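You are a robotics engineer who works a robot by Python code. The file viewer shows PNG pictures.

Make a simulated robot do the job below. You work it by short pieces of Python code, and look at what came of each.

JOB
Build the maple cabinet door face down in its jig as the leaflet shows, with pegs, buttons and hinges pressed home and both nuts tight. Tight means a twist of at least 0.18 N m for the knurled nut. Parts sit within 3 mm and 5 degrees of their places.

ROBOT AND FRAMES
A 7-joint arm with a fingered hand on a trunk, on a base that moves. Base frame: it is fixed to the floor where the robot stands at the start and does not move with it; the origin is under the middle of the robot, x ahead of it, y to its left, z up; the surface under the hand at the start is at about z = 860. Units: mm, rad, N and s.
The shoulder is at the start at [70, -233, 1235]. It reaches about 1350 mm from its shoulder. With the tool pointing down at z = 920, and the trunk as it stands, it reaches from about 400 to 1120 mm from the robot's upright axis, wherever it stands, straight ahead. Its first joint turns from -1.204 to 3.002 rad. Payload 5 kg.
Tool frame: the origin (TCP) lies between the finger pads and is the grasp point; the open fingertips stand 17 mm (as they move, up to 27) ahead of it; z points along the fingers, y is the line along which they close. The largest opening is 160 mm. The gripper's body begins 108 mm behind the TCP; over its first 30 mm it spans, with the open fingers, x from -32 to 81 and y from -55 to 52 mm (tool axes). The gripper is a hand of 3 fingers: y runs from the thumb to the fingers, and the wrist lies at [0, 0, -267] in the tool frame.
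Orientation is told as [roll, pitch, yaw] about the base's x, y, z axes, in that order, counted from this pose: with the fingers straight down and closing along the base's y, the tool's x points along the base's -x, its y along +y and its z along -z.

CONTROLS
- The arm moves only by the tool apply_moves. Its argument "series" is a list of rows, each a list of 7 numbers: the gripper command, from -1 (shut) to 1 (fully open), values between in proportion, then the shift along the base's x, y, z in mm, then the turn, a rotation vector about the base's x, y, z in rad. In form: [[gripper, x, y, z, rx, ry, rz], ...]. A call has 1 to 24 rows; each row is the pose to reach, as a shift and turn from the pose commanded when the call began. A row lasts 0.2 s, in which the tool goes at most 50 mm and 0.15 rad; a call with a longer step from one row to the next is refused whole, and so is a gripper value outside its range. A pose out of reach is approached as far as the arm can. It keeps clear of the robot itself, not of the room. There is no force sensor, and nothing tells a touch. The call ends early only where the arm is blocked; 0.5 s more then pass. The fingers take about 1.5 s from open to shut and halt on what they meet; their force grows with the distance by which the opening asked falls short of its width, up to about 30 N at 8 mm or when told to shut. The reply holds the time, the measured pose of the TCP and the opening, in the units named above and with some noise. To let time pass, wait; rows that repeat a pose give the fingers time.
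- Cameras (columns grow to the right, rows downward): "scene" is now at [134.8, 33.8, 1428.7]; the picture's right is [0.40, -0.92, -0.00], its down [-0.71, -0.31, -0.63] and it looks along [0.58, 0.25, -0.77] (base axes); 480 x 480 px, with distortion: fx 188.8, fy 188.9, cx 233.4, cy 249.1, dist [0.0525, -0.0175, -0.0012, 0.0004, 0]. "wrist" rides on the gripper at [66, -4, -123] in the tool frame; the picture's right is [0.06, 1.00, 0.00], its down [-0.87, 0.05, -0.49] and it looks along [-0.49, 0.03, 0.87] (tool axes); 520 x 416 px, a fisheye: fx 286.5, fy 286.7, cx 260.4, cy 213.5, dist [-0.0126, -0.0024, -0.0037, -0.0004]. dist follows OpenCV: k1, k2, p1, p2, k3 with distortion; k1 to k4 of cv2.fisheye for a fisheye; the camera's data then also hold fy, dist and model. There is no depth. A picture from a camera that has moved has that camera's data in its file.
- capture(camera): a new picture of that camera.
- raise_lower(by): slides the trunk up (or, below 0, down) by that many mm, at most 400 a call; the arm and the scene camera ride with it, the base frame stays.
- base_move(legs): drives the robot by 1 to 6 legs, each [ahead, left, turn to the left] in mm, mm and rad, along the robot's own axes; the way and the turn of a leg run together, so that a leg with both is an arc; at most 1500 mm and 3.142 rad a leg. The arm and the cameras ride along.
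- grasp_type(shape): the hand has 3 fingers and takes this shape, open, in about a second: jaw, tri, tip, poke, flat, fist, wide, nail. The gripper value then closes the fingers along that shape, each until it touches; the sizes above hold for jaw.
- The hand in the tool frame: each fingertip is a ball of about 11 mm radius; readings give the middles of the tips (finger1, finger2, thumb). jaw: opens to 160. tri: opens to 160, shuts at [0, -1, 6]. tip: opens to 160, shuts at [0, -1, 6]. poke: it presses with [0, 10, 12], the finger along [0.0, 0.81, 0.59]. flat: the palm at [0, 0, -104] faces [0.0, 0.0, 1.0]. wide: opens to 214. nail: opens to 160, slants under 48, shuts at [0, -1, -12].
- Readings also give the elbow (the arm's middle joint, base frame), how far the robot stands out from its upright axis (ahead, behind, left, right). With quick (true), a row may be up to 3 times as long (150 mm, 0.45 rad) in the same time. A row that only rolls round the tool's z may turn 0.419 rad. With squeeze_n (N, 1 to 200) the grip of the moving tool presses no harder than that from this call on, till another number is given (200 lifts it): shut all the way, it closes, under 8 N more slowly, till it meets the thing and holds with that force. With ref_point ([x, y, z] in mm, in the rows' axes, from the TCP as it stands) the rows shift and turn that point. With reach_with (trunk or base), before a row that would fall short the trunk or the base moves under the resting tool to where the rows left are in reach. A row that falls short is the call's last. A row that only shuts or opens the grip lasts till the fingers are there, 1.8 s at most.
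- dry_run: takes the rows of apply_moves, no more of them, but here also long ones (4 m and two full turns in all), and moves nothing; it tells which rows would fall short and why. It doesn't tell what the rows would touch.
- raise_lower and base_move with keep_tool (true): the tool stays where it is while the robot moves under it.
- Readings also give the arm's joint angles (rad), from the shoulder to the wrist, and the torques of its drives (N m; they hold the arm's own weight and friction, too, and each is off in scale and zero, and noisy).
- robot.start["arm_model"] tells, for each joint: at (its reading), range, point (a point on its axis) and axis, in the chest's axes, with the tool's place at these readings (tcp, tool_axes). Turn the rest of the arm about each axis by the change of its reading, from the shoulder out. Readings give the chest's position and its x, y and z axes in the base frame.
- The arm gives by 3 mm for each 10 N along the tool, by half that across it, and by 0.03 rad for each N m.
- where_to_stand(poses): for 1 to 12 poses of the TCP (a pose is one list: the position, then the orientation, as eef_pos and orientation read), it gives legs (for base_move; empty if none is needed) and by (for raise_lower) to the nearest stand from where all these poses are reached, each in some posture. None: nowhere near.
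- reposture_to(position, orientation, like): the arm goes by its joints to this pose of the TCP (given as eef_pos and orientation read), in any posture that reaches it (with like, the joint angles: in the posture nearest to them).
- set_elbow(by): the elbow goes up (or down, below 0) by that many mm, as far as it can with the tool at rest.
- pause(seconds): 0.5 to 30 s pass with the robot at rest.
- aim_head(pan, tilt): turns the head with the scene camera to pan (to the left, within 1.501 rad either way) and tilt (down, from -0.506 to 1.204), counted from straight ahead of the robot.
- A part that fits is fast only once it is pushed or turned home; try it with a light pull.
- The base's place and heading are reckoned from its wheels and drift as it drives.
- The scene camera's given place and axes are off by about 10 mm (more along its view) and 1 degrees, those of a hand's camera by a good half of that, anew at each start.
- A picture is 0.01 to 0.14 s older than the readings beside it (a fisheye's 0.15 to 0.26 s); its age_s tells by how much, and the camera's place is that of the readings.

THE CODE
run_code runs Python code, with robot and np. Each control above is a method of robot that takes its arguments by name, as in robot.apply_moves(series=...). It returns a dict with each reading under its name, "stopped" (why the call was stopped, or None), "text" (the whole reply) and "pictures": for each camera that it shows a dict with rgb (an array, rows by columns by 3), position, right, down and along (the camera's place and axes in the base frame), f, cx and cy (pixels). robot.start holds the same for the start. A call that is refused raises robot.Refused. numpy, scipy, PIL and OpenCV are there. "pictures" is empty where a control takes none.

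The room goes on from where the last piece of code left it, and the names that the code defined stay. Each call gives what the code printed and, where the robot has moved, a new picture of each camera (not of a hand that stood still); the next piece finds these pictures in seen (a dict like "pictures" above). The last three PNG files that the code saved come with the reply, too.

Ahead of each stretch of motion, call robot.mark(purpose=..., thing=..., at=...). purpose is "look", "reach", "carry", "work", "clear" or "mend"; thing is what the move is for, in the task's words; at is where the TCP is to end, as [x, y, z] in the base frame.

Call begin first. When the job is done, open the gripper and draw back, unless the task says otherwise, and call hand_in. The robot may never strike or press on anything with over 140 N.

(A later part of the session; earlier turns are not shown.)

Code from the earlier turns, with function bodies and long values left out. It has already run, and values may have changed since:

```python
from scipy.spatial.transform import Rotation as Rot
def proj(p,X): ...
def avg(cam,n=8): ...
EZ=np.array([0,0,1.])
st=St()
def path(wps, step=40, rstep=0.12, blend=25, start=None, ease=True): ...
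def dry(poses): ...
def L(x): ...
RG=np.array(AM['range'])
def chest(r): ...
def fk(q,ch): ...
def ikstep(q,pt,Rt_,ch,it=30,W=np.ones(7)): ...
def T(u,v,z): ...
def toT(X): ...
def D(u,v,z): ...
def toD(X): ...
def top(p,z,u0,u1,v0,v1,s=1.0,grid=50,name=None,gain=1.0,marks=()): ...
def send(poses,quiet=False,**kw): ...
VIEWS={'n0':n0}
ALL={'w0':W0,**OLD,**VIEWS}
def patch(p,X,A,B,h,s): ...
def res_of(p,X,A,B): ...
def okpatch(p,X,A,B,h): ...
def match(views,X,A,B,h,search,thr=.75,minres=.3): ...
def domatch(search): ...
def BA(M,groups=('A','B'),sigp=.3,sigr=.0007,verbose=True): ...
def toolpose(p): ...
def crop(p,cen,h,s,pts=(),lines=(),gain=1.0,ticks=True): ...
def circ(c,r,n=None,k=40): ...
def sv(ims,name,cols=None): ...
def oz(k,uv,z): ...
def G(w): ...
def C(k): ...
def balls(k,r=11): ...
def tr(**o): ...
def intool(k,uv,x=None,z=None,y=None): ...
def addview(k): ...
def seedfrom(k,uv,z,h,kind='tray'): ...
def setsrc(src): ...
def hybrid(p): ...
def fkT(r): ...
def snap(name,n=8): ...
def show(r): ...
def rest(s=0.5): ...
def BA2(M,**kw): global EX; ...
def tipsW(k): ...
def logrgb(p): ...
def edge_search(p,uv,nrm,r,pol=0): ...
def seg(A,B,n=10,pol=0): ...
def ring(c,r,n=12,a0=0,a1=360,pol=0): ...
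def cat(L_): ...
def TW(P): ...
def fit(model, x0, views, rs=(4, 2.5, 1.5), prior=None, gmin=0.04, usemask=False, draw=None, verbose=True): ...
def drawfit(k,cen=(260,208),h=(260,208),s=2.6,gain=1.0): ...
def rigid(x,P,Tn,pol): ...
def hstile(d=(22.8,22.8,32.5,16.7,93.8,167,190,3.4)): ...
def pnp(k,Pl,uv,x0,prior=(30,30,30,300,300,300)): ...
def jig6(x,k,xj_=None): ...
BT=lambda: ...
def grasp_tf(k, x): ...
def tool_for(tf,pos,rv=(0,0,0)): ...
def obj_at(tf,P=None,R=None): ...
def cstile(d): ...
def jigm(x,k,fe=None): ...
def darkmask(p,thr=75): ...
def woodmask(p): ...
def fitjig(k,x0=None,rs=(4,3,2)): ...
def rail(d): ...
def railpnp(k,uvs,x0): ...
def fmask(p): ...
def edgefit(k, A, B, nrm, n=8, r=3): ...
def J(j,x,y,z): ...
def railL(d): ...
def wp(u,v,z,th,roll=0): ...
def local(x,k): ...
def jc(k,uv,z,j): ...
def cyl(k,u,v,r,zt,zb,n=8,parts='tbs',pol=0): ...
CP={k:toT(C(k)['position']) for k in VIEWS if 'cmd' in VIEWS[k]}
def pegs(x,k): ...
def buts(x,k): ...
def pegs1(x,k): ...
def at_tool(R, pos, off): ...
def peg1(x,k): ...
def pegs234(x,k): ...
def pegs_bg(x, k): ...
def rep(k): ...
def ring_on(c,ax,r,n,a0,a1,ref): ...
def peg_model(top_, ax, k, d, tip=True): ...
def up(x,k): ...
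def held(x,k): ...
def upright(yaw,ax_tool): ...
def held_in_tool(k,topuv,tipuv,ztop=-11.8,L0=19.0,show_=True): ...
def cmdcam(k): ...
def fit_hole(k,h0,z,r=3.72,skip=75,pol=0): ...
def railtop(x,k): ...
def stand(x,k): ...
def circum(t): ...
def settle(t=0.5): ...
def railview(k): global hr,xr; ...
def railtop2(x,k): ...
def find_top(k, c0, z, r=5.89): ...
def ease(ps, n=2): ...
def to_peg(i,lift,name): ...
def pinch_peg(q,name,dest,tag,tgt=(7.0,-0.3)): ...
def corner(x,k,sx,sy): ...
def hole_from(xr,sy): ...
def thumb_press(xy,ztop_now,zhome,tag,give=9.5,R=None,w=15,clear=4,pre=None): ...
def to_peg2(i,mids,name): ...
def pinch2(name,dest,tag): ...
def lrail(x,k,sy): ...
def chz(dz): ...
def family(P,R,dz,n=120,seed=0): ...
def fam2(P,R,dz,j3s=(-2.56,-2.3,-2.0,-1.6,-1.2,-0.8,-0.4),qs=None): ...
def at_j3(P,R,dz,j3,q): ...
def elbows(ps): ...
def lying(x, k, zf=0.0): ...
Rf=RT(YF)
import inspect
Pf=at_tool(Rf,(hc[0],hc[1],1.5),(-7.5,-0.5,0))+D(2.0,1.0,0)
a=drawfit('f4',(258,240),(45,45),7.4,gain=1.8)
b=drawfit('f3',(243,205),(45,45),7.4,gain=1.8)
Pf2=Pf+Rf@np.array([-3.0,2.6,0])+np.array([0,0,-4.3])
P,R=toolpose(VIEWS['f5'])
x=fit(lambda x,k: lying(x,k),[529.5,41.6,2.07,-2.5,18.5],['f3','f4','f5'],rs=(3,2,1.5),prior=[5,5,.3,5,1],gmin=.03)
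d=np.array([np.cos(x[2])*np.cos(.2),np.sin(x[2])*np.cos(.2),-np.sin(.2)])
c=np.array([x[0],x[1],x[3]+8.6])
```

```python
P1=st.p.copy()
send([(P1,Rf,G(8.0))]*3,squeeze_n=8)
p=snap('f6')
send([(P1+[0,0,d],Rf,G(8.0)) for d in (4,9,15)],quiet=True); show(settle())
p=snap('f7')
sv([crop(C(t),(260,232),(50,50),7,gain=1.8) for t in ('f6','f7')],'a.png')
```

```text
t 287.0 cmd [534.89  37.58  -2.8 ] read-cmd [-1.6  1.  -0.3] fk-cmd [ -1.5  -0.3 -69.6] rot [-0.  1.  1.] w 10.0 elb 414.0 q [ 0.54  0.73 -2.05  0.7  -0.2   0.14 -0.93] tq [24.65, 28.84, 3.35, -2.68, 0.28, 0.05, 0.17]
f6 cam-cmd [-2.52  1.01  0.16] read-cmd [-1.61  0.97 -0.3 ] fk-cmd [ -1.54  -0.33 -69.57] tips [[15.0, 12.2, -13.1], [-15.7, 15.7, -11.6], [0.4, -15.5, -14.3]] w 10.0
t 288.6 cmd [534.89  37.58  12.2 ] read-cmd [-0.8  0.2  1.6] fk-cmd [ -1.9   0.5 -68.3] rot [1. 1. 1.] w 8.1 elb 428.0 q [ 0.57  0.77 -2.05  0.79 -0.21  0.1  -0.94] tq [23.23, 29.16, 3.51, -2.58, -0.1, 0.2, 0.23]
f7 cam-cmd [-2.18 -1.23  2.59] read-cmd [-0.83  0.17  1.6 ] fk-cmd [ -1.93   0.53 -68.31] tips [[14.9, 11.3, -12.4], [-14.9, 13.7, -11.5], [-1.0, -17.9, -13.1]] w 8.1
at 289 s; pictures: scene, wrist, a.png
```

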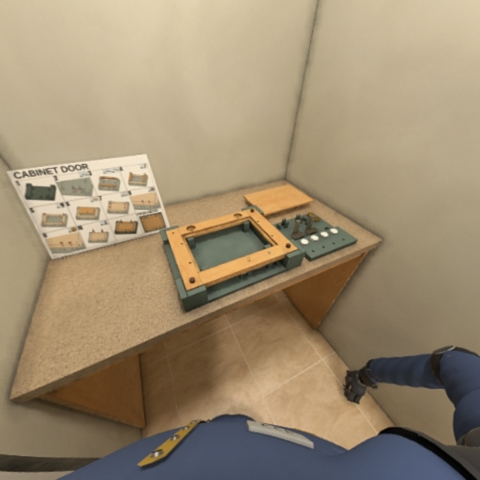

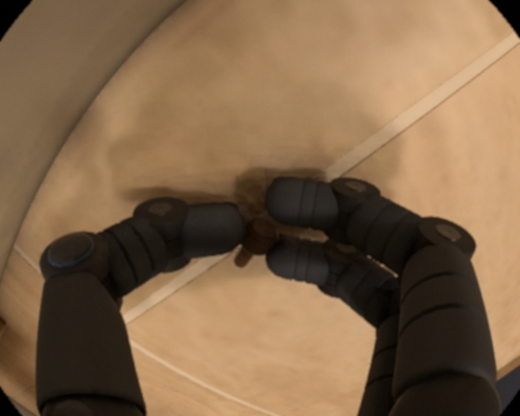

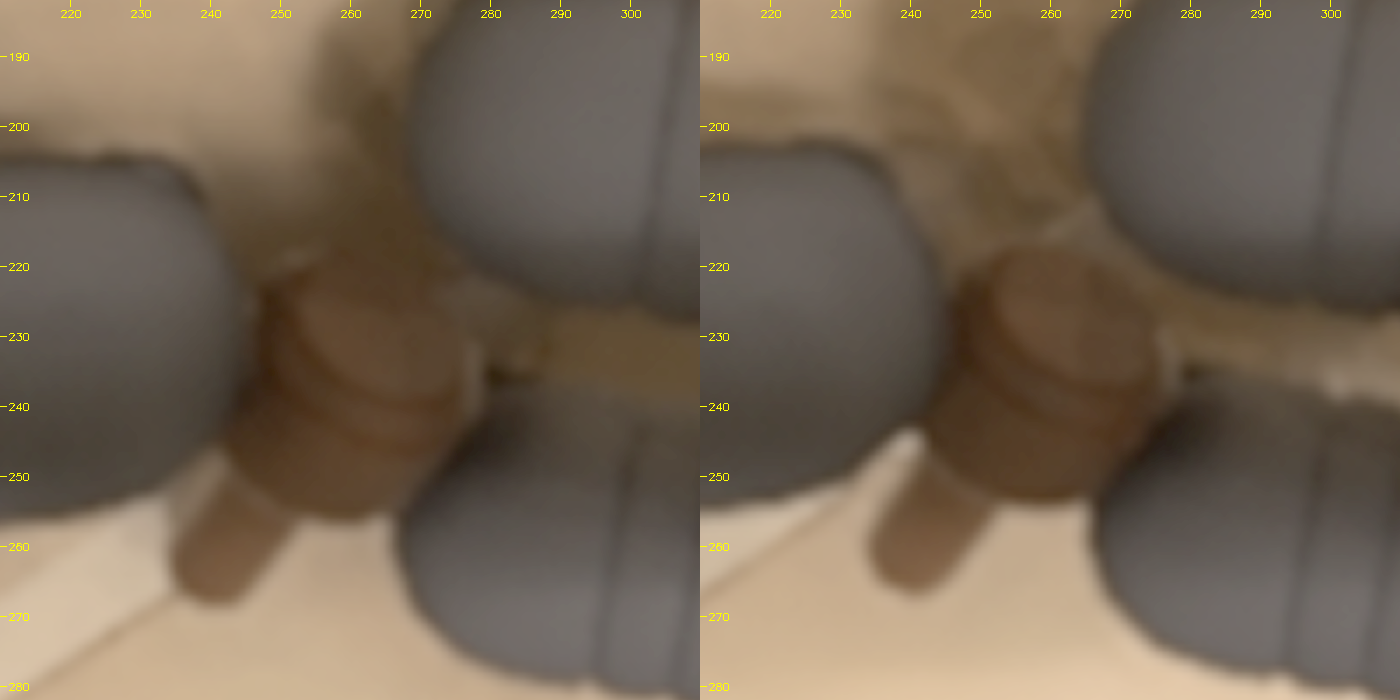

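```python
show(settle(1.5)); p=snap('f8')
def held_side(k,x0,verbose=True):
    CP[k]=toT(C(k)['position']); P,R=toolpose(VIEWS[k])
    def m(x,k):
        d=np.array([np.cos(x[3])*np.cos(x[4]),np.sin(x[3])*np.cos(x[4]),np.sin(x[4])]); c=toT(P+R@x[:3]); d=toD(R@d); cp=CP[k]
        n=np.cross(d,cp-c); n/=np.linalg.norm(n); m_=np.cross(n,d); ref=cp-c
        S=[ring_on(c-d*5.25,-d,5.89,14,-180,180,ref),ring_on(c-d*2.95,-d,7.95,8,-50,50,ref),ring_on(c+d*5.25,-d,7.95,8,-60,45,ref),ring_on(c+d*24.25,-d,3.28,8,-95,95,ref)]
        S+=[seg(c+d*15+n*3.5,c+d*22+n*3.5,3),seg(c+d*15-n*3.5,c+d*22-n*3.5,3)]
        return cat(S)
    return fit(m,x0,[k],rs=(4,3,2,1.5),prior=[5,5,3,.3,.3],gmin=.03,verbose=verbose)
h7=held_side('f7',[-7,0,-9,np.pi+.4,.2]); a=drawfit('f7',(256,240),(36,36),9,gain=1.8)
h8=held_side('f8',h7); b=drawfit('f8',(256,240),(36,36),9,gain=1.8); sv([a,b],'a.png')
```

```text
t 290.1 cmd [534.89  37.58  12.2 ] read-cmd [-0.8  0.2  1.5] fk-cmd [ -1.9   0.5 -68.3] rot [-0.  1.  1.] w 8.0 elb 428.0 q [ 0.57  0.77 -2.05  0.79 -0.21  0.1  -0.94] tq [23.91, 29.41, 3.44, -2.47, -0.07, 0.16, 0.17]
f8 cam-cmd [-2.22 -1.34  2.49] read-cmd [-0.83  0.17  1.5 ] fk-cmd [ -1.93   0.53 -68.31] tips [[14.9, 11.3, -12.4], [-14.5, 15.2, -10.7], [-1.0, -17.9, -13.1]] w 8.0
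fit [-6.54  1.08 -6.22  3.54  0.21] sd [0.42 0.08 0.62 0.01 0.01] n 40 med px 0.23
fit [-5.62  1.05 -7.88  3.54  0.24] sd [0.39 0.08 0.57 0.01 0.01] n 40 med px 0.28
at 290 s; pictures: scene, wrist, a.png
```

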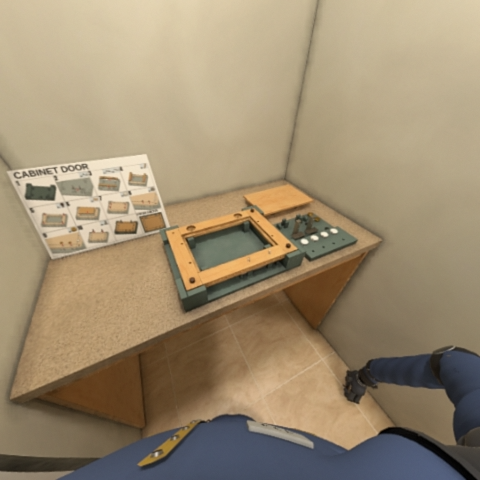

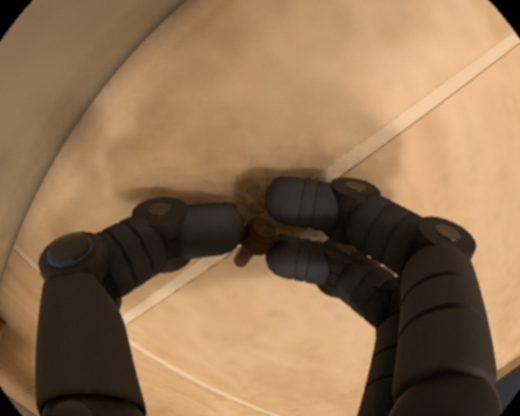

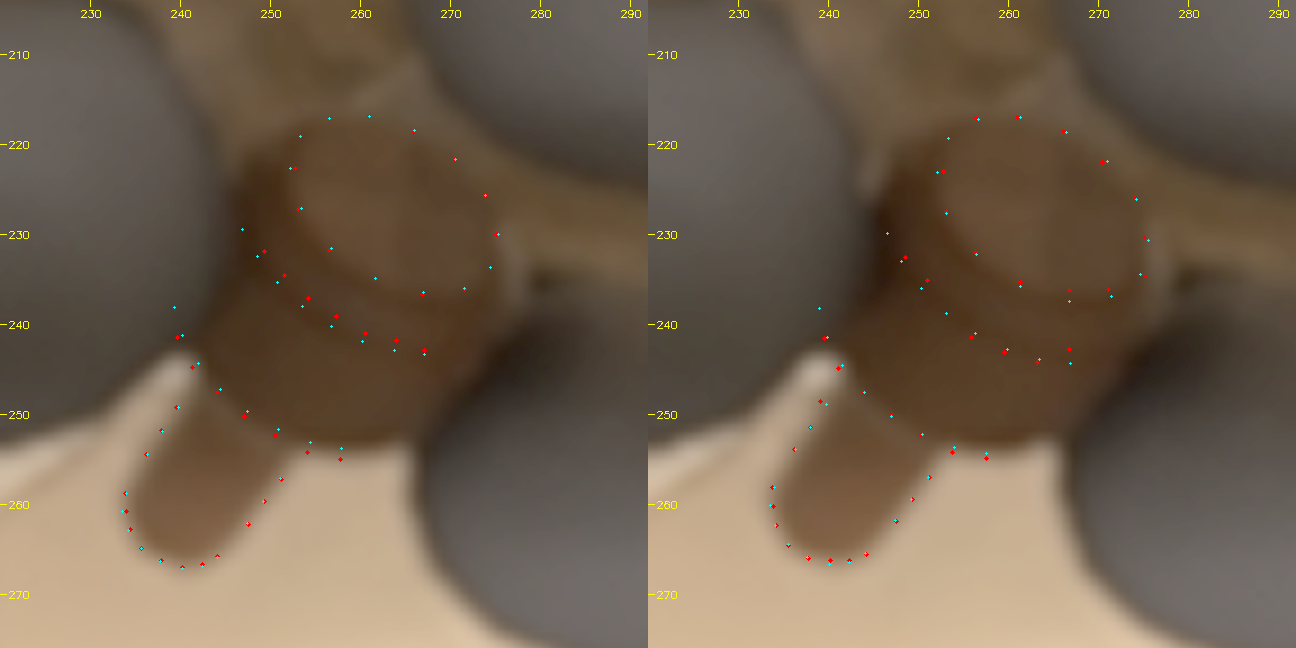

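```python
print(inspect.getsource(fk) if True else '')
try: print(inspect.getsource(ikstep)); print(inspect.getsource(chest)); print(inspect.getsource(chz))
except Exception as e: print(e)
ps=path([(T(520,45,50),Rf,None),(T(440,75,120),Rf,None)],step=30,blend=20)
elbows(ps)
```

```text
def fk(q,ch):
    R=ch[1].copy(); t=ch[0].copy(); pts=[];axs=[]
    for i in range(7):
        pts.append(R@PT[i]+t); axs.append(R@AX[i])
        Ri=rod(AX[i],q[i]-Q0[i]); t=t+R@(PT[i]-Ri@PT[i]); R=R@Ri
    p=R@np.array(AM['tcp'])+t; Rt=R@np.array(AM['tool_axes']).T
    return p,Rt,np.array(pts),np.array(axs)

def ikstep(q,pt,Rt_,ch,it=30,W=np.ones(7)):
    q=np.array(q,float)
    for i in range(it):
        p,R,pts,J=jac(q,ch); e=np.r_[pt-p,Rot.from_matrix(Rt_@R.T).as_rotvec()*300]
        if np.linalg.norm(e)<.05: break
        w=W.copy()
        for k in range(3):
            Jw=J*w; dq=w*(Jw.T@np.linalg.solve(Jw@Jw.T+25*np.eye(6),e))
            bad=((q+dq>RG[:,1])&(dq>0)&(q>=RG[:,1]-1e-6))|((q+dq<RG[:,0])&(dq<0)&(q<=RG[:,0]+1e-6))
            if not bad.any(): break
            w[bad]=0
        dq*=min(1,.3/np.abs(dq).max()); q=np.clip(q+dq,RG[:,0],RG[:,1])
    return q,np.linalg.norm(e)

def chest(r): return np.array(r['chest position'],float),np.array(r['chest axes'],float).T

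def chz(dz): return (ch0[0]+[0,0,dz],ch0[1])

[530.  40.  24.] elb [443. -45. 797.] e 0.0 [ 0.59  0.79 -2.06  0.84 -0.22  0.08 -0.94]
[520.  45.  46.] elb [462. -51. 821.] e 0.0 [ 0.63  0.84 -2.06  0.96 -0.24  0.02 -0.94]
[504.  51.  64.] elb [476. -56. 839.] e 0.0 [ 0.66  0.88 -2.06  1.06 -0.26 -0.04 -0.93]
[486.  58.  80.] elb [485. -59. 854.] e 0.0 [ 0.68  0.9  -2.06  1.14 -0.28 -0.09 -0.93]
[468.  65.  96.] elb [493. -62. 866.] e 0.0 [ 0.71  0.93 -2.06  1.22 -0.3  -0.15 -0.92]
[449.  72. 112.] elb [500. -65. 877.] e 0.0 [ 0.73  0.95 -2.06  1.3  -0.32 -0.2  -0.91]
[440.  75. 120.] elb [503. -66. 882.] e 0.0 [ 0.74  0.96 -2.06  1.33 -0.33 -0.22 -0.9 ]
at 290 s; pictures: none, as the robot has not moved
```

```python
robot.mark(purpose='carry',thing='fourth peg',at=L(T(-144.7,663.4,965)))
send(ps)
r=robot.raise_lower(by=260); print(r['stopped'],r['chest position'],toT(r['eef_pos']),toT(r['elbow']))
st.p=st.p+np.array([0,0,260.]); st.last=r
wps=[(T(290,140,405),Rf,None),(T(135,205,490),None,None),(T(100,225,620),None,None),(T(95,240,830),None,None),(T(92,262,905),None,None),(T(90,315,970),None,None),(T(90,370,1015),None,None)]
ps=path(wps,step=42,blend=35)
elbows(ps)
```

```text
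t 292.0 cmd [440.  75. 120.] read-cmd [-2.4  0.2  0.5] fk-cmd [ -2.7   0.4 -69.2] rot [-1. -1.  1.] w 8.0 elb 501.0 q [ 0.75  0.95 -2.09  1.34 -0.31 -0.23 -0.89] tq [23.95, 26.0, 6.72, 3.04, -0.01, 0.29, 0.16]
None [-129.4, 193.3, 1411.5] [437.73  74.9  379.3 ] [ 500.31  -59.15 1142.4 ]
[422.  83. 383.] elb [ 506.  -58. 1141.] e 0.0 [ 0.76  0.95 -2.09  1.38 -0.33 -0.26 -0.87]
[385.  99. 389.] elb [ 504.  -49. 1137.] e 0.0 [ 0.77  0.93 -2.08  1.44 -0.36 -0.32 -0.83]
[348. 115. 395.] elb [ 499.  -38. 1132.] e 0.0 [ 0.77  0.91 -2.07  1.49 -0.38 -0.38 -0.8 ]
[311. 131. 402.] elb [ 494.  -25. 1125.] e 0.0 [ 0.78  0.88 -2.06  1.53 -0.41 -0.44 -0.75]
[276. 146. 414.] elb [ 489.  -13. 1120.] e 0.0 [ 0.78  0.86 -2.05  1.58 -0.45 -0.49 -0.71]
[242. 160. 431.] elb [ 486.   -2. 1118.] e 0.0 [ 0.8   0.84 -2.03  1.64 -0.5  -0.55 -0.65]
[209. 174. 450.] elb [ 481.   12. 1115.] e 0.0 [ 0.81  0.82 -2.02  1.69 -0.56 -0.6  -0.59]
[175. 188. 468.] elb [ 475.   28. 1110.] e 0.0 [ 0.82  0.79 -2.    1.74 -0.62 -0.65 -0.52]
[145. 201. 489.] elb [ 468.   44. 1107.] e 0.0 [ 0.83  0.76 -1.98  1.79 -0.69 -0.69 -0.44]
[127. 210. 521.] elb [ 470.   54. 1114.] e 0.0 [ 0.85  0.75 -1.96  1.85 -0.78 -0.72 -0.36]
[116. 216. 559.] elb [ 475.   61. 1126.] e 0.0 [ 0.89  0.76 -1.94  1.93 -0.87 -0.74 -0.26]
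[106. 222. 598.] elb [ 479.   72. 1138.] e 0.0 [ 0.92  0.76 -1.92  2.   -0.97 -0.74 -0.16]
[100. 226. 638.] elb [ 483.   83. 1153.] e 0.0 [ 0.97  0.76 -1.91  2.07 -1.07 -0.74 -0.06]
[ 99. 229. 678.] elb [ 489.   93. 1172.] e 0.0 [ 1.02  0.76 -1.89  2.15 -1.16 -0.71  0.04]
[ 98. 232. 719.] elb [ 494.  104. 1192.] e 0.0 [ 1.07  0.76 -1.88  2.22 -1.24 -0.68  0.14]
[ 97. 235. 759.] elb [ 499.  116. 1213.] e 0.0 [ 1.13  0.76 -1.87  2.28 -1.32 -0.63  0.24]
[ 96. 238. 800.] elb [ 502.  130. 1236.] e 0.0 [ 1.19  0.75 -1.85  2.35 -1.38 -0.58  0.32]
[ 95. 244. 840.] elb [ 503.  144. 1262.] e 0.0 [ 1.25  0.74 -1.82  2.4  -1.43 -0.51  0.4 ]
[ 93. 254. 879.] elb [ 504.  160. 1290.] e 0.0 [ 1.32  0.73 -1.8   2.44 -1.47 -0.42  0.46]
[ 92. 272. 915.] elb [ 502.  178. 1329.] e 0.0 [ 1.41  0.71 -1.79  2.46 -1.46 -0.33  0.49]
[ 91. 296. 947.] elb [ 498.  192. 1360.] e 0.0 [ 1.48  0.69 -1.77  2.44 -1.47 -0.24  0.49]
[ 90. 324. 976.] elb [ 494.  204. 1388.] e 0.0 [ 1.54  0.67 -1.74  2.41 -1.47 -0.16  0.48]
[  90.  354. 1002.] elb [ 488.  214. 1413.] e 0.0 [ 1.59  0.65 -1.72  2.37 -1.47 -0.09  0.46]
[  90.  370. 1015.] elb [ 484.  219. 1425.] e 0.0 [ 1.61  0.63 -1.72  2.34 -1.47 -0.06  0.44]
at 296 s; pictures: scene, wrist
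```

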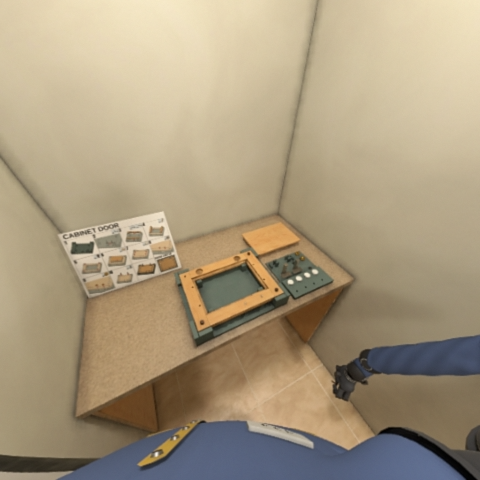

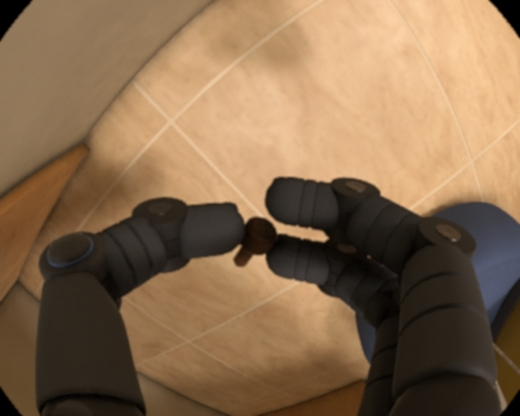

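```python
send(ps)
print(st.last['chest position'])
ch0=chest(st.last)
# insertion pose: tilt about the pinch line
pl=np.array([-0.40,0.915,0.05]); pl/=np.linalg.norm(pl)
def Rins(tilt,head):
    # head: heading (from +v, toward -u positive) of the tool's z
    e=np.cross(pl,[0,0,1.]); e/=np.linalg.norm(e); zt=np.cross(e,pl)   # e ~ +x side, zt ~ tool z
    dn=np.cos(tilt)*zt-np.sin(tilt)*e; fw=np.sin(tilt)*zt+np.cos(tilt)*e
    F=D(-np.sin(head),np.cos(head),0); A=np.stack([dn,fw,np.cross(dn,fw)],1); B=np.stack([-EZ,F,np.cross(-EZ,F)],1)
    return B@A.T
for hd in (-.3,0,.3,.6):
    R=Rins(np.radians(62),hd); print(hd,'x',toD(R[:,0]).round(2),'y',toD(R[:,1]).round(2),'z',toD(R[:,2]).round(2),'turn',np.linalg.norm(Rot.from_matrix(R@Rf.T).as_rotvec()).round(2))
print('Rf',toD(Rf[:,0]),toD(Rf[:,1]))
```

```text
t 301.5 cmd [  90.  370. 1015.] read-cmd [-2.8 -0.7 -1.1] fk-cmd [  -4.5   -4.2 -357.7] rot [1. 1. 1.] w 7.8 elb 479.0 q [ 1.57  0.64 -1.74  2.33 -1.45 -0.13  0.43] tq [41.97, 0.26, 16.54, 2.6, -0.03, 0.11, 0.2]
[-126.4, 196.1, 1440.5]
-0.3 x [-0.25  0.55  0.8 ] y [ 0.92 -0.13  0.38] z [ 0.31  0.83 -0.47] turn 2.5
0 x [-0.4   0.45  0.8 ] y [0.92 0.15 0.38] z [ 0.05  0.88 -0.47] turn 2.75
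0.3 x [-0.51  0.31  0.8 ] y [0.83 0.41 0.38] z [-0.21  0.86 -0.47] turn 3.01
0.6 x [-0.58  0.14  0.8 ] y [0.67 0.64 0.38] z [-0.46  0.76 -0.47] turn 3.02
Rf [ 0.74 -0.67  0.  ] [-0.67 -0.74  0.  ]
at 302 s; pictures: scene, wrist
```

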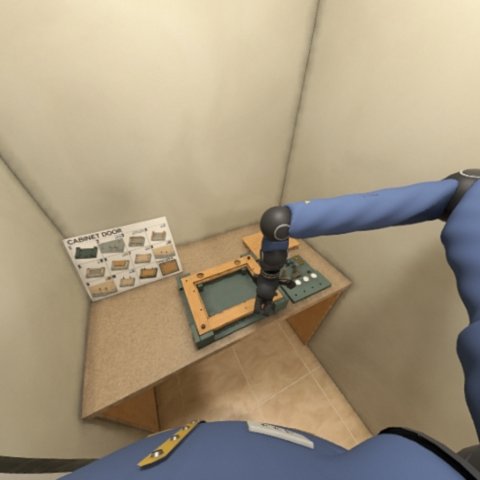

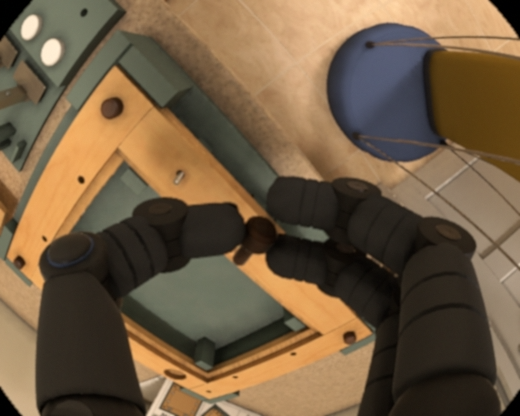

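```python
print(RG.round(2).tolist())
HFL=np.array([-144.7,663.4])
hcT=np.array([-6,1,-8.])
r=st.last; q0=np.array(r['joint angles']); off=fk(q0,ch0)[0]-np.array(r['eef_pos'])
def lower_sim(q,P,R,dz0,dz1):
    for dz in np.linspace(dz0,dz1,12): q,e=ikstep(q,P+off,R,chz(dz))
    return q
for dz in (-357,-250,0):
  q1=lower_sim(q0,st.p,st.R,0,dz)
  print('dz',dz,q1.round(2),toT(fk(q1,chz(dz))[2][3]).round())
  for hd in (-1.2,-.6,-.3,0,.6,1.2,1.57):
    R=Rins(np.radians(62),hd); Pe=T(*HFL,975)-R@hcT
    ps=path([(Pe,R,None)],step=30); q=q1; eu=-1e9; em=0
    for p,R_,g in ps:
        q,e=ikstep(q,p+off,R_,chz(dz)); em=max(em,e); eu=max(eu,toT(fk(q,chz(dz))[2][3])[0])
    pts=toT(fk(q,chz(dz))[2]); print('  hd',hd,len(ps),'q',q.round(2),'eu',round(eu),'e',round(em,1),'elb',pts[3].round(),'wr',pts[5].round())
ALL['hi']=avg('scene',16)
print([k for k in ALL]); print([k for k in VIEWS])
```

```text
[[-1.15, 2.97], [-0.4, 2.57], [-2.57, 2.57], [0.03, 2.51], [-1.47, 1.47], [-2.01, 2.01], [-3.0, 3.0]]
dz -357 [ 2.25  0.66 -1.65  2.29 -1.47  0.62  0.39] [ 449.  119. 1373.]
  hd -1.2 16 q [ 2.45 -0.4  -2.09  1.73 -1.47  0.25 -0.99] eu 429 e 74.5 elb [ -77.  323. 1460.] wr [-291.  561. 1150.]
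  hd -0.6 20 q [ 2.48 -0.4  -2.07  1.94 -1.37 -0.15 -1.11] eu 433 e 0.0 elb [ -82.  313. 1470.] wr [-286.  484. 1102.]
  hd -0.3 22 q [ 2.41 -0.24 -2.03  2.09 -1.3  -0.44 -1.29] eu 435 e 0.0 elb [  15.  322. 1471.] wr [-227.  450. 1102.]
  hd 0 24 q [ 2.27 -0.   -1.96  2.19 -1.14 -0.69 -1.71] eu 436 e 0.0 elb [ 159.  330. 1433.] wr [-161.  435. 1102.]
  hd 0.6 27 q [ 1.01  0.19 -0.67  2.16 -1.47 -0.73  3.  ] eu 510 e 8.7 elb [286. 324. 811.] wr [ -25.  469. 1095.]
  hd 1.2 22 q [ 1.45  0.54 -1.26  1.97 -0.77  0.13  2.63] eu 471 e 0.0 elb [ 450.  264. 1032.] wr [  60.  564. 1102.]
  hd 1.57 20 q [ 1.45  0.45 -1.23  1.75 -0.92  0.53  2.3 ] eu 445 e 0.0 elb [ 419.  300. 1031.] wr [  81.  645. 1102.]
dz -250 [ 2.03  0.66 -1.63  2.37 -1.47  0.41  0.46] [ 472.  167. 1394.]
  hd -1.2 16 q [ 2.27 -0.4  -2.12  1.74 -1.47  0.13 -0.9 ] eu 452 e 88.9 elb [ -50.  381. 1499.] wr [-276.  567. 1162.]
  hd -0.6 20 q [ 2.24 -0.4  -2.1   1.94 -1.47 -0.32 -1.04] eu 456 e 16.2 elb [ -48.  389. 1488.] wr [-270.  486. 1114.]
  hd -0.3 22 q [ 2.26 -0.35 -2.14  2.07 -1.34 -0.57 -1.16] eu 457 e 0.0 elb [ -21.  381. 1503.] wr [-227.  450. 1102.]
  hd 0 24 q [ 2.14 -0.11 -2.1   2.18 -1.15 -0.86 -1.61] eu 459 e 0.0 elb [ 123.  387. 1476.] wr [-161.  435. 1102.]
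  hd 0.6 27 q [ 1.34  0.5  -1.39  2.19 -0.71 -0.68  2.96] eu 514 e 0.0 elb [ 431.  273. 1080.] wr [ -31.  466. 1102.]
  hd 1.2 22 q [ 1.28  0.54 -1.27  1.96 -0.74  0.06  2.47] eu 473 e 0.0 elb [ 445.  249. 1058.] wr [  60.  564. 1102.]
  hd 1.57 20 q [ 1.32  0.45 -1.26  1.73 -0.92  0.46  2.17] eu 468 e 0.0 elb [ 414.  289. 1070.] wr [  81.  645. 1102.]
dz 0 [ 1.57  0.64 -1.74  2.33 -1.45 -0.12  0.42] [ 485.  220. 1432.]
  hd -1.2 16 q [ 1.79 -0.4  -2.26  1.58 -1.47 -0.19 -0.83] eu 466 e 114.0 elb [  -8.  470. 1530.] wr [-250.  581. 1173.]
  hd -0.6 20 q [ 1.75 -0.4  -2.3   1.75 -1.47 -0.67 -1.04] eu 470 e 49.2 elb [  -6.  473. 1509.] wr [-241.  499. 1131.]
  hd -0.3 22 q [ 1.74 -0.4  -2.35  1.84 -1.47 -0.91 -1.1 ] eu 471 e 19.1 elb [  -4.  474. 1498.] wr [-219.  456. 1108.]
  hd 0 24 q [ 1.86 -0.4  -2.51  1.97 -1.   -1.1  -1.44] eu 472 e 0.0 elb [  -4.  465. 1557.] wr [-161.  435. 1102.]
  hd 0.6 27 q [ 0.76  0.5  -1.29  2.   -0.3  -0.67  2.18] eu 498 e 0.0 elb [ 374.  146. 1077.] wr [ -31.  466. 1102.]
  hd 1.2 22 q [ 0.9   0.5  -1.25  1.77 -0.7   0.01  2.04] eu 483 e 0.0 elb [ 393.  191. 1133.] wr [  60.  564. 1102.]
  hd 1.57 20 q [ 1.01  0.4  -1.27  1.53 -0.96  0.37  1.78] eu 481 e 0.0 elb [ 366.  257. 1168.] wr [  81.  645. 1102.]
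['w0', 'leaf', 'w1', 'jig0', 'tray0', 'n0', 'tray1', 'h1', 'h4', 'h5', 'h6', 'h7', 'h8', 'h11', 'h12', 'c1', 'c6', 's0', 's1', 'hi']
['n0', 'tray1', 'h1', 'h2', 'h3', 'h4', 'h5', 'h6', 'h7', 'h8', 'h9', 'h10', 'h11', 'h12', 'h13', 'h14', 'c1', 'c2', 'c3', 'c4', 'c5', 'c6', 's0', 's1', 's2', 's3', 's4', 's5', 's6', 's7', 's8', 's9', 't0', 't1', 't2', 't3', 't4', 't5', 't6', 'r0', 'r1', 'r2', 'r3', 'r4', 'r5', 'l0', 'l1', 'l2', 'l3', 'l4', 'l5', 'l6', 'l7', 'l8', 'p1', 'p2', 'p3', 'p4', 'p5', 'p6', 'p7', 'p7b', 'p8', 'p9', 'p10', 'p11', 'p11b', 'p12', 'p13', 'p14', 'p15', 'p16', 'p17', 'p18', 'p19', 'p20', 'p21', 'p22', 'p23', 'p24', 'p25', 'p26', 'p27', 'p28', 'p29', 'p30', 'p31', 'p32', 'p33', 'p34', 'p35', 'p36', 'p37', 'p38', 'p39', 'q1', 'q2', 'q3', 'q4', 'q5', 'q6', 'q7', 'q8', 'q9', 'q10', 'q11a', 'q11', 'q12', 'q13', 'q14', 'q15', 'q16', 'q17', 'q18a', 'q18', 'q19', 'f1', 'f2', 'f3', 'f4', 'f5', 'f6', 'f7', 'f8']
at 302 s; pictures: none, as the robot has not moved
```

```python
for k in list(VIEWS):
    try:
        p=C(k); uv=proj(p,T(400,780,900)); c=toT(p['position'])
        if 20<uv[0]<500 and 20<uv[1]<396: print(k,uv.round(),c.round(),round(np.linalg.norm(c-[400,780,900])))
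    except Exception as e: pass
sv([crop(C('hi'),(280,255),(45,45),9,gain=1.2),crop(C('leaf'),(C('leaf')['rgb'].shape[1]/2,C('leaf')['rgb'].shape[0]/2),(240,208),2,gain=1.0)],'a.png')
```

```text
n0 [21. 90.] [ 249.  533. 1181.] 404
tray1 [58. 93.] [ 413.  578. 1149.] 321
h1 [ 21. 105.] [ 415.  602. 1068.] 246
h5 [ 34. 103.] [ 417.  600. 1086.] 259
h6 [460. 253.] [ 281.  593. 1064.] 275
h11 [226. 328.] [ 347.  536. 1091.] 314
h12 [225. 366.] [ 349.  536. 1043.] 288
h13 [225. 366.] [ 349.  536. 1043.] 288
h14 [226. 349.] [ 349.  536. 1063.] 298
c1 [ 93. 376.] [  73.  365. 1094.] 563
c2 [ 87. 392.] [  75.  360. 1061.] 555
c3 [ 87. 392.] [  75.  360. 1061.] 555
r2 [ 61. 354.] [ 194.  480. 1080.] 406
r3 [ 56. 363.] [ 192.  479. 1059.] 399
r4 [ 56. 366.] [ 191.  479. 1053.] 397
r5 [ 56. 366.] [ 192.  479. 1054.] 398
at 302 s; pictures: a.png
```

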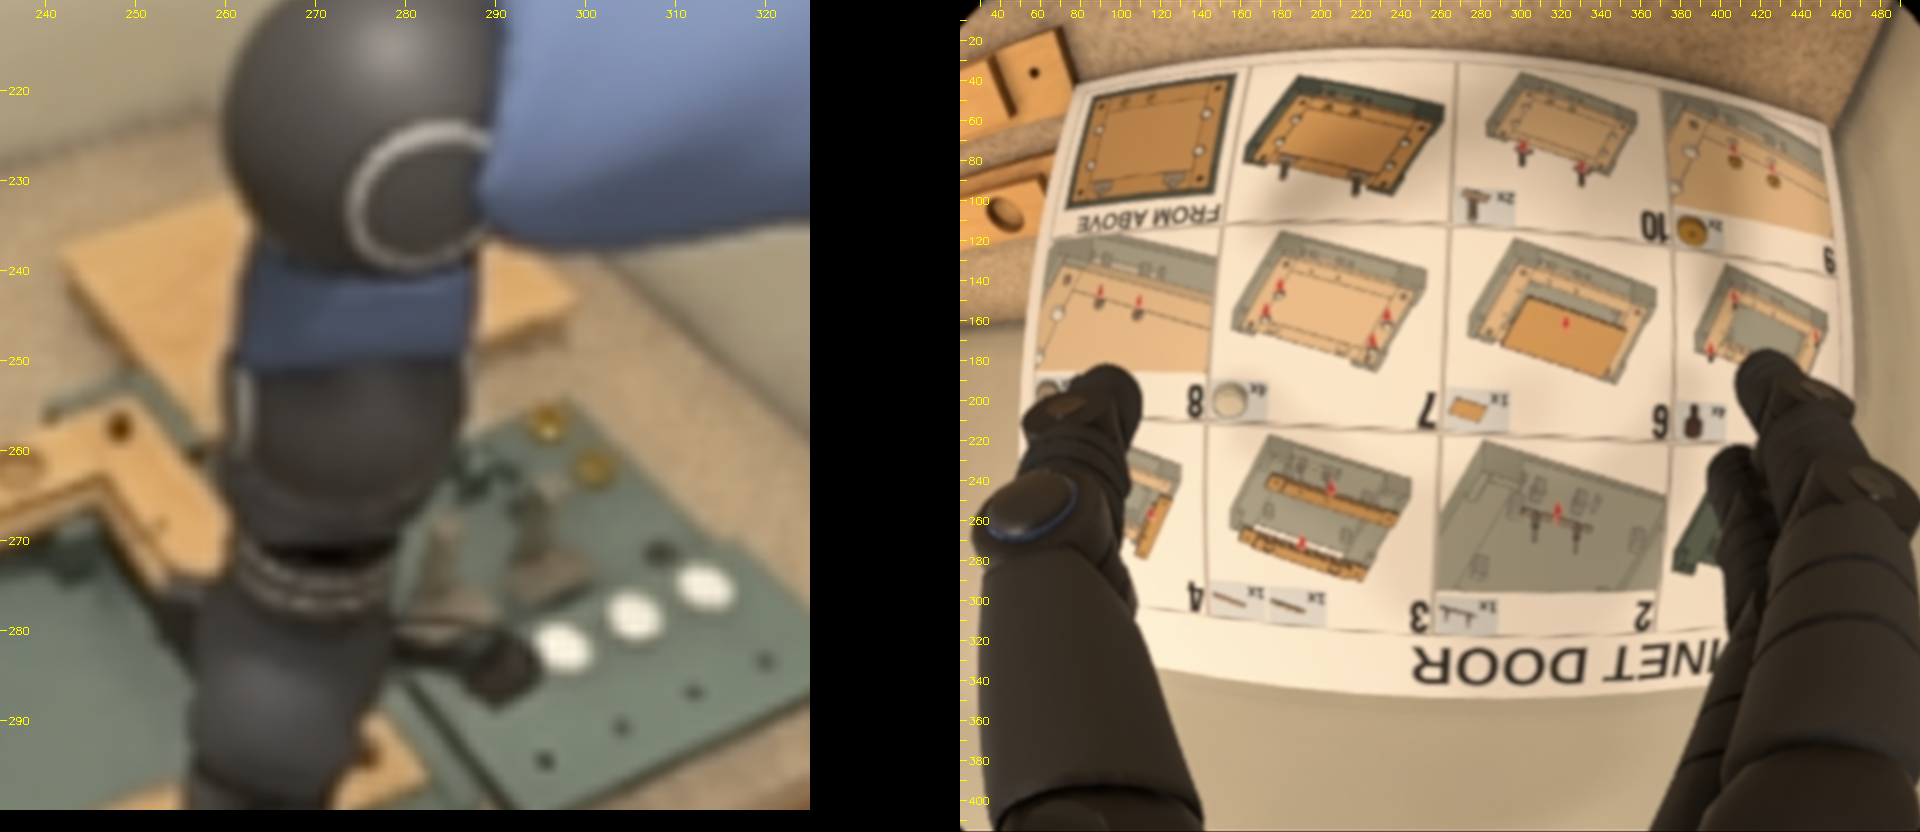

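```python
HD=1.95; TL=np.radians(61)
Ri=Rins(TL,HD); Rv=Rins(0,HD)
dT=np.array([np.cos(3.54)*np.cos(.23),np.sin(3.54)*np.cos(.23),np.sin(.23)])
print('peg dir',toD(Ri@dT),'Rv x',toD(Rv[:,0]),'z',toD(Rv[:,2]))
tipT=hcT+24.25*dT
Pe=T(*HFL,933+14)-Ri@tipT; print(toT(Pe))
mid=Rot.from_rotvec(Rot.from_matrix(Ri@st.R.T).as_rotvec()*.85).as_matrix()@st.R
ps=path([(Pe+D(25,-25,30),mid,None),(Pe,Ri,None)],step=34,blend=25)
for dz in (0,-357):
    q=lower_sim(q0,st.p,st.R,0,dz); print('dz',dz)
    for i,(p,R_,g) in enumerate(ps+path([(Pe+[0,0,10],Rv,None)],start=(Pe,Ri,0))):
        q,e=ikstep(q,p+off,R_,chz(dz)); pts=toT(fk(q,chz(dz))[2])
        if i%3==0 or i==len(ps)-1: print(i,toT(p).round(),q.round(2),'elb',pts[3].round(),'wr',pts[5].round(),round(e,1))
dry(ps)
```

```text
peg dir [ 0.24  0.12 -0.96] Rv x [-0.7  -0.71 -0.02] z [-0.02  0.05 -1.  ]
[-158.48  654.12  970.82]
dz 0
0 [  82.  380. 1014.] [ 1.57  0.62 -1.74  2.29 -1.45 -0.08  0.45] elb [ 478.  230. 1430.] wr [  86.  386. 1282.] 0.0
3 [  32.  437. 1011.] [ 1.53  0.51 -1.7   2.04 -1.43  0.16  0.59] elb [ 439.  280. 1414.] wr [  70.  491. 1270.] 0.0
6 [ -17.  494. 1008.] [ 1.47  0.41 -1.65  1.79 -1.42  0.36  0.74] elb [ 401.  318. 1385.] wr [  64.  582. 1247.] 0.0
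9 [ -66.  551. 1005.] [ 1.4   0.32 -1.6   1.56 -1.4   0.52  0.9 ] elb [ 362.  345. 1347.] wr [  63.  656. 1213.] 0.0
12 [-116.  608. 1002.] [ 1.32  0.25 -1.53  1.35 -1.37  0.63  1.1 ] elb [ 325.  362. 1303.] wr [  61.  709. 1174.] 0.0
15 [-153.  649.  977.] [ 1.19  0.22 -1.43  1.23 -1.28  0.65  1.33] elb [ 302.  353. 1240.] wr [  62.  726. 1113.] 0.0
16 [-158.  654.  971.] [ 1.17  0.22 -1.41  1.22 -1.27  0.65  1.38] elb [ 300.  349. 1228.] wr [  63.  726. 1101.] 0.0
18 [-158.  654.  972.] [ 1.21  0.23 -1.42  1.32 -1.26  0.49  1.46] elb [ 307.  354. 1250.] wr [  38.  716. 1142.] 0.0
21 [-158.  654.  976.] [ 1.31  0.19 -1.49  1.47 -1.3   0.2   1.63] elb [ 298.  379. 1301.] wr [ -28.  689. 1207.] 0.0
24 [-158.  654.  979.] [ 1.42  0.1  -1.59  1.55 -1.39 -0.04  1.8 ] elb [ 255.  415. 1355.] wr [-110.  657. 1242.] 0.0
dz -357
0 [  82.  380. 1014.] [ 2.23  0.63 -1.66  2.25 -1.47  0.65  0.42] elb [ 442.  134. 1373.] wr [  86.  386. 1282.] 0.0
3 [  32.  437. 1011.] [ 2.15  0.5  -1.69  2.02 -1.46  0.78  0.6 ] elb [ 405.  210. 1358.] wr [  70.  491. 1270.] 0.0
6 [ -17.  494. 1008.] [ 2.05  0.4  -1.68  1.81 -1.46  0.91  0.8 ] elb [ 375.  271. 1324.] wr [  64.  582. 1247.] 0.0
9 [ -66.  551. 1005.] [ 1.93  0.33 -1.64  1.62 -1.42  1.01  1.05] elb [ 355.  319. 1272.] wr [  63.  656. 1213.] 0.0
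12 [-116.  608. 1002.] [ 1.78  0.29 -1.52  1.49 -1.35  1.02  1.39] elb [ 345.  353. 1198.] wr [  61.  709. 1174.] 0.0
15 [-153.  649.  977.] [ 1.58  0.29 -1.34  1.47 -1.23  0.9   1.78] elb [ 352.  362. 1094.] wr [  62.  726. 1113.] 0.0
16 [-158.  654.  971.] [ 1.54  0.3  -1.31  1.47 -1.21  0.87  1.85] elb [ 354.  361. 1075.] wr [  63.  726. 1101.] 0.0
18 [-158.  654.  972.] [ 1.63  0.27 -1.36  1.49 -1.26  0.79  1.84] elb [ 343.  368. 1124.] wr [  38.  716. 1142.] 0.0
21 [-158.  654.  976.] [ 1.8   0.2  -1.46  1.54 -1.36  0.63  1.86] elb [ 303.  378. 1215.] wr [ -28.  689. 1207.] 0.0
24 [-158.  654.  979.] [ 1.95  0.09 -1.55  1.57 -1.46  0.48  1.9 ] elb [ 240.  385. 1292.] wr [-110.  657. 1242.] 0.0
every row is in reach
fingertips at the last pose, as now bent (base frame): [[563.0, 372.0, 993.0], [582.0, 371.0, 970.0], [556.0, 348.0, 971.0]]
at 302 s; pictures: scene, wrist
```

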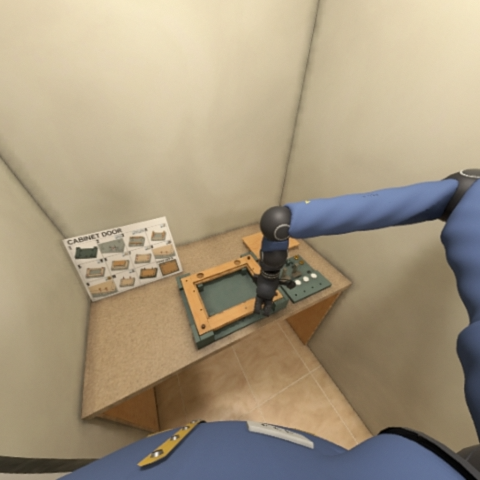

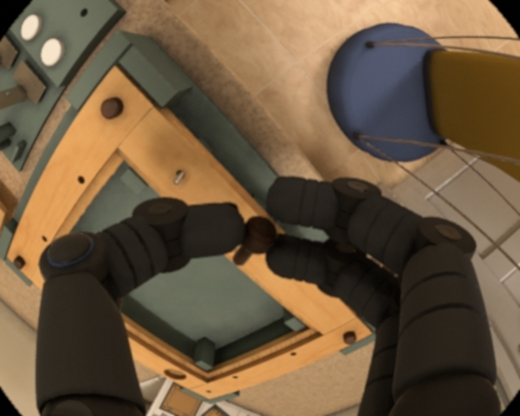

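```python
Pe=T(*HFL,933+17)-Ri@tipT
ps=path([(Pe+D(25,-25,28),mid,None),(Pe,Ri,None)],step=34,blend=25)
robot.mark(purpose='carry',thing='fourth peg',at=L(Pe-[0,0,24]))
send(ps,quiet=True); show(settle()); p=snap('g1')
h1=held_side('g1',h8); a=drawfit('g1',(246,255),(50,50),7,gain=1.8)
sv([crop(C('g1'),(260,208),(260,208),1.7,gain=1.3,pts=[T(*HFL,933)]),a],'a.png')
```

```text
t 306.3 cmd [-158.48  654.12  973.82] read-cmd [-4.3  1.   0.9] fk-cmd [  -6.3   -4.5 -354.6] rot [4. 4. 3.] w 7.8 elb 309.0 q [ 1.25  0.24 -1.56  1.27 -1.1   0.74  1.47] tq [56.98, -1.35, 20.04, 5.25, 0.87, 1.79, 0.17]
g1 cam-cmd [-4.71 -0.72  0.43] read-cmd [-4.31  1.02  0.88] fk-cmd [  -6.35   -4.45 -354.64] tips [[14.7, 12.7, -11.2], [-14.6, 13.9, -11.5], [-0.3, -17.2, -13.1]] w 7.8
fit [-7.41  1.27 -4.03  3.6   0.23] sd [0.48 0.08 0.71 0.01 0.01] n 35 med px 0.51
at 306 s; pictures: scene, wrist, a.png
```

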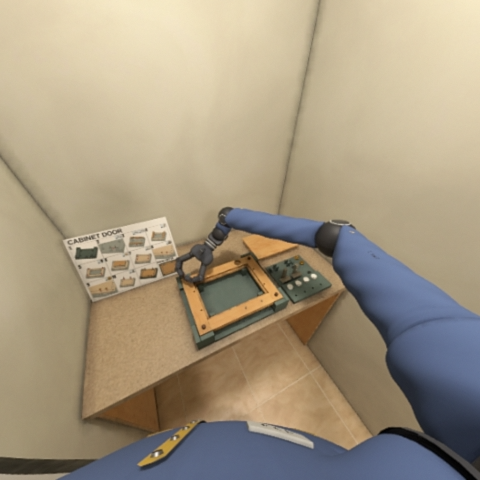

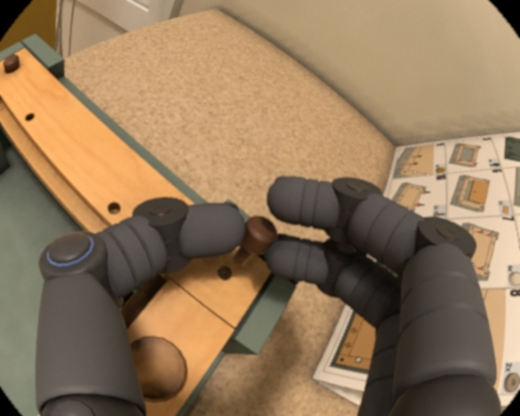

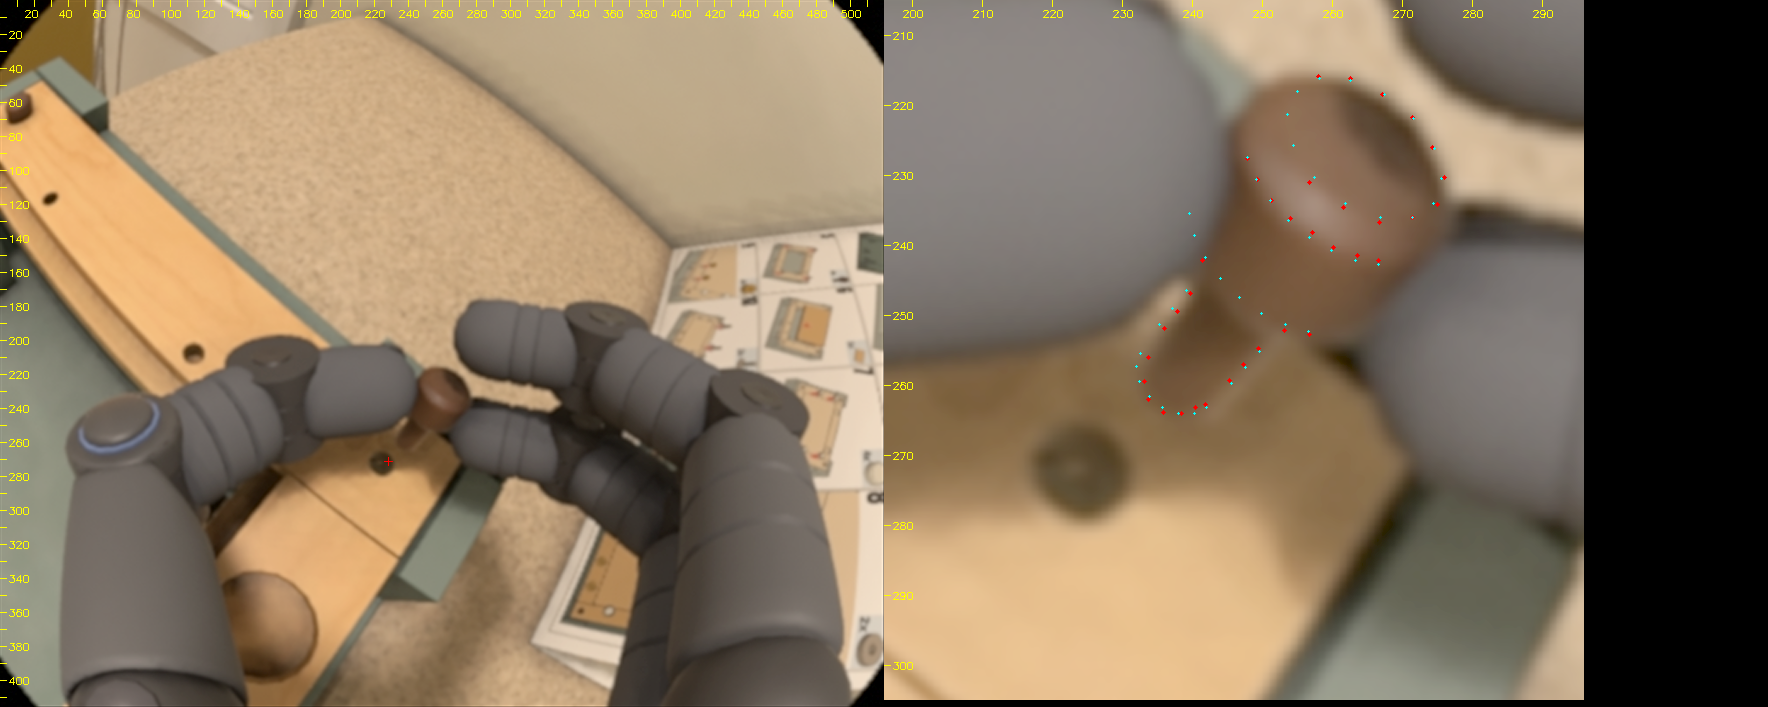

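```python
def frame_FL(x,k):
    S=[ring((-166.9,122.9,0),3.72,10),ring((-152.3,50.1,0),3.52,10),ring((-152.3,-50.1,0),3.52,10),ring((-99.8,122.5,0),17.35,14,-10,190),
       seg((-189.5,-100,0),(-189.5,20,0),12),seg((-144.4,-80,0),(-144.4,40,0),10),seg((-178,145.47,0),(-80,145.47,0),10)]
    return rigid([x[0],x[1],x[2],0,0,x[3]],*cat(S))
xF=fit(frame_FL,[24.2,541.5,933,16.5],['g1'],rs=(5,4,3,2,1.5),prior=[5,5,3,6])
a=drawfit('g1',(150,250),(150,150),2.6)
hF=J([xF[0],xF[1],xF[3],0],-166.9,122.9,xF[2]); print('hole',hF)
hh=fit_hole('g1',hF,xF[2],skip=10); print(hh)
def held_side2(k,x0,zc=-7.0):
    CP[k]=toT(C(k)['position']); P,R=toolpose(VIEWS[k])
    def m(x,k):
        d=np.array([np.cos(x[2])*np.cos(x[3]),np.sin(x[2])*np.cos(x[3]),np.sin(x[3])]); c=toT(P+R@np.r_[x[:2],zc]); d=toD(R@d); cp=CP[k]
        n=np.cross(d,cp-c); n/=np.linalg.norm(n); ref=cp-c
        S=[ring_on(c-d*5.25,-d,5.89,6,110,250,ref),ring_on(c+d*5.25,-d,7.95,8,-60,35,ref),ring_on(c+d*24.25,-d,3.28,8,-95,95,ref)]
        S+=[seg(c+d*15+n*3.5,c+d*22+n*3.5,3),seg(c+d*15-n*3.5,c+d*22-n*3.5,3)]
        return cat(S)
    x=fit(m,x0,[k],rs=(3,2,1.5),prior=[5,5,.3,.3],gmin=.03)
    d=np.array([np.cos(x[2])*np.cos(x[3]),np.sin(x[2])*np.cos(x[3]),np.sin(x[3])]); c=np.r_[x[:2],zc]
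    print('head',toT(P+R@c),'tip',toT(P+R@(c+24.25*d)),'dir',toD(R@d).round(3)); return x,c,d
xs,cs,ds=held_side2('g1',[-6,1.2,3.6,.22]); sv([a,drawfit('g1',(246,248),(45,45),8,gain=1.5)],'a.png')
```

```text
fit [ 26.57 542.71 932.31  17.66] sd [0.07 0.1  0.13 0.62] n 68 med px 0.21
hole [-142.47  662.64  932.31]
fit [-142.59  662.24    4.15] sd [0.08 0.08 0.06] n 14 med px 0.12
[-142.59  662.24    4.15]
fit [-5.64  1.05  3.58  0.28] sd [0.11 0.16 0.01 0.01] n 24 med px 0.71
head [-151.62  659.99  973.13] tip [-146.5   661.98  949.51] dir [ 0.21  0.08 -0.97]
at 306 s; pictures: a.png
```

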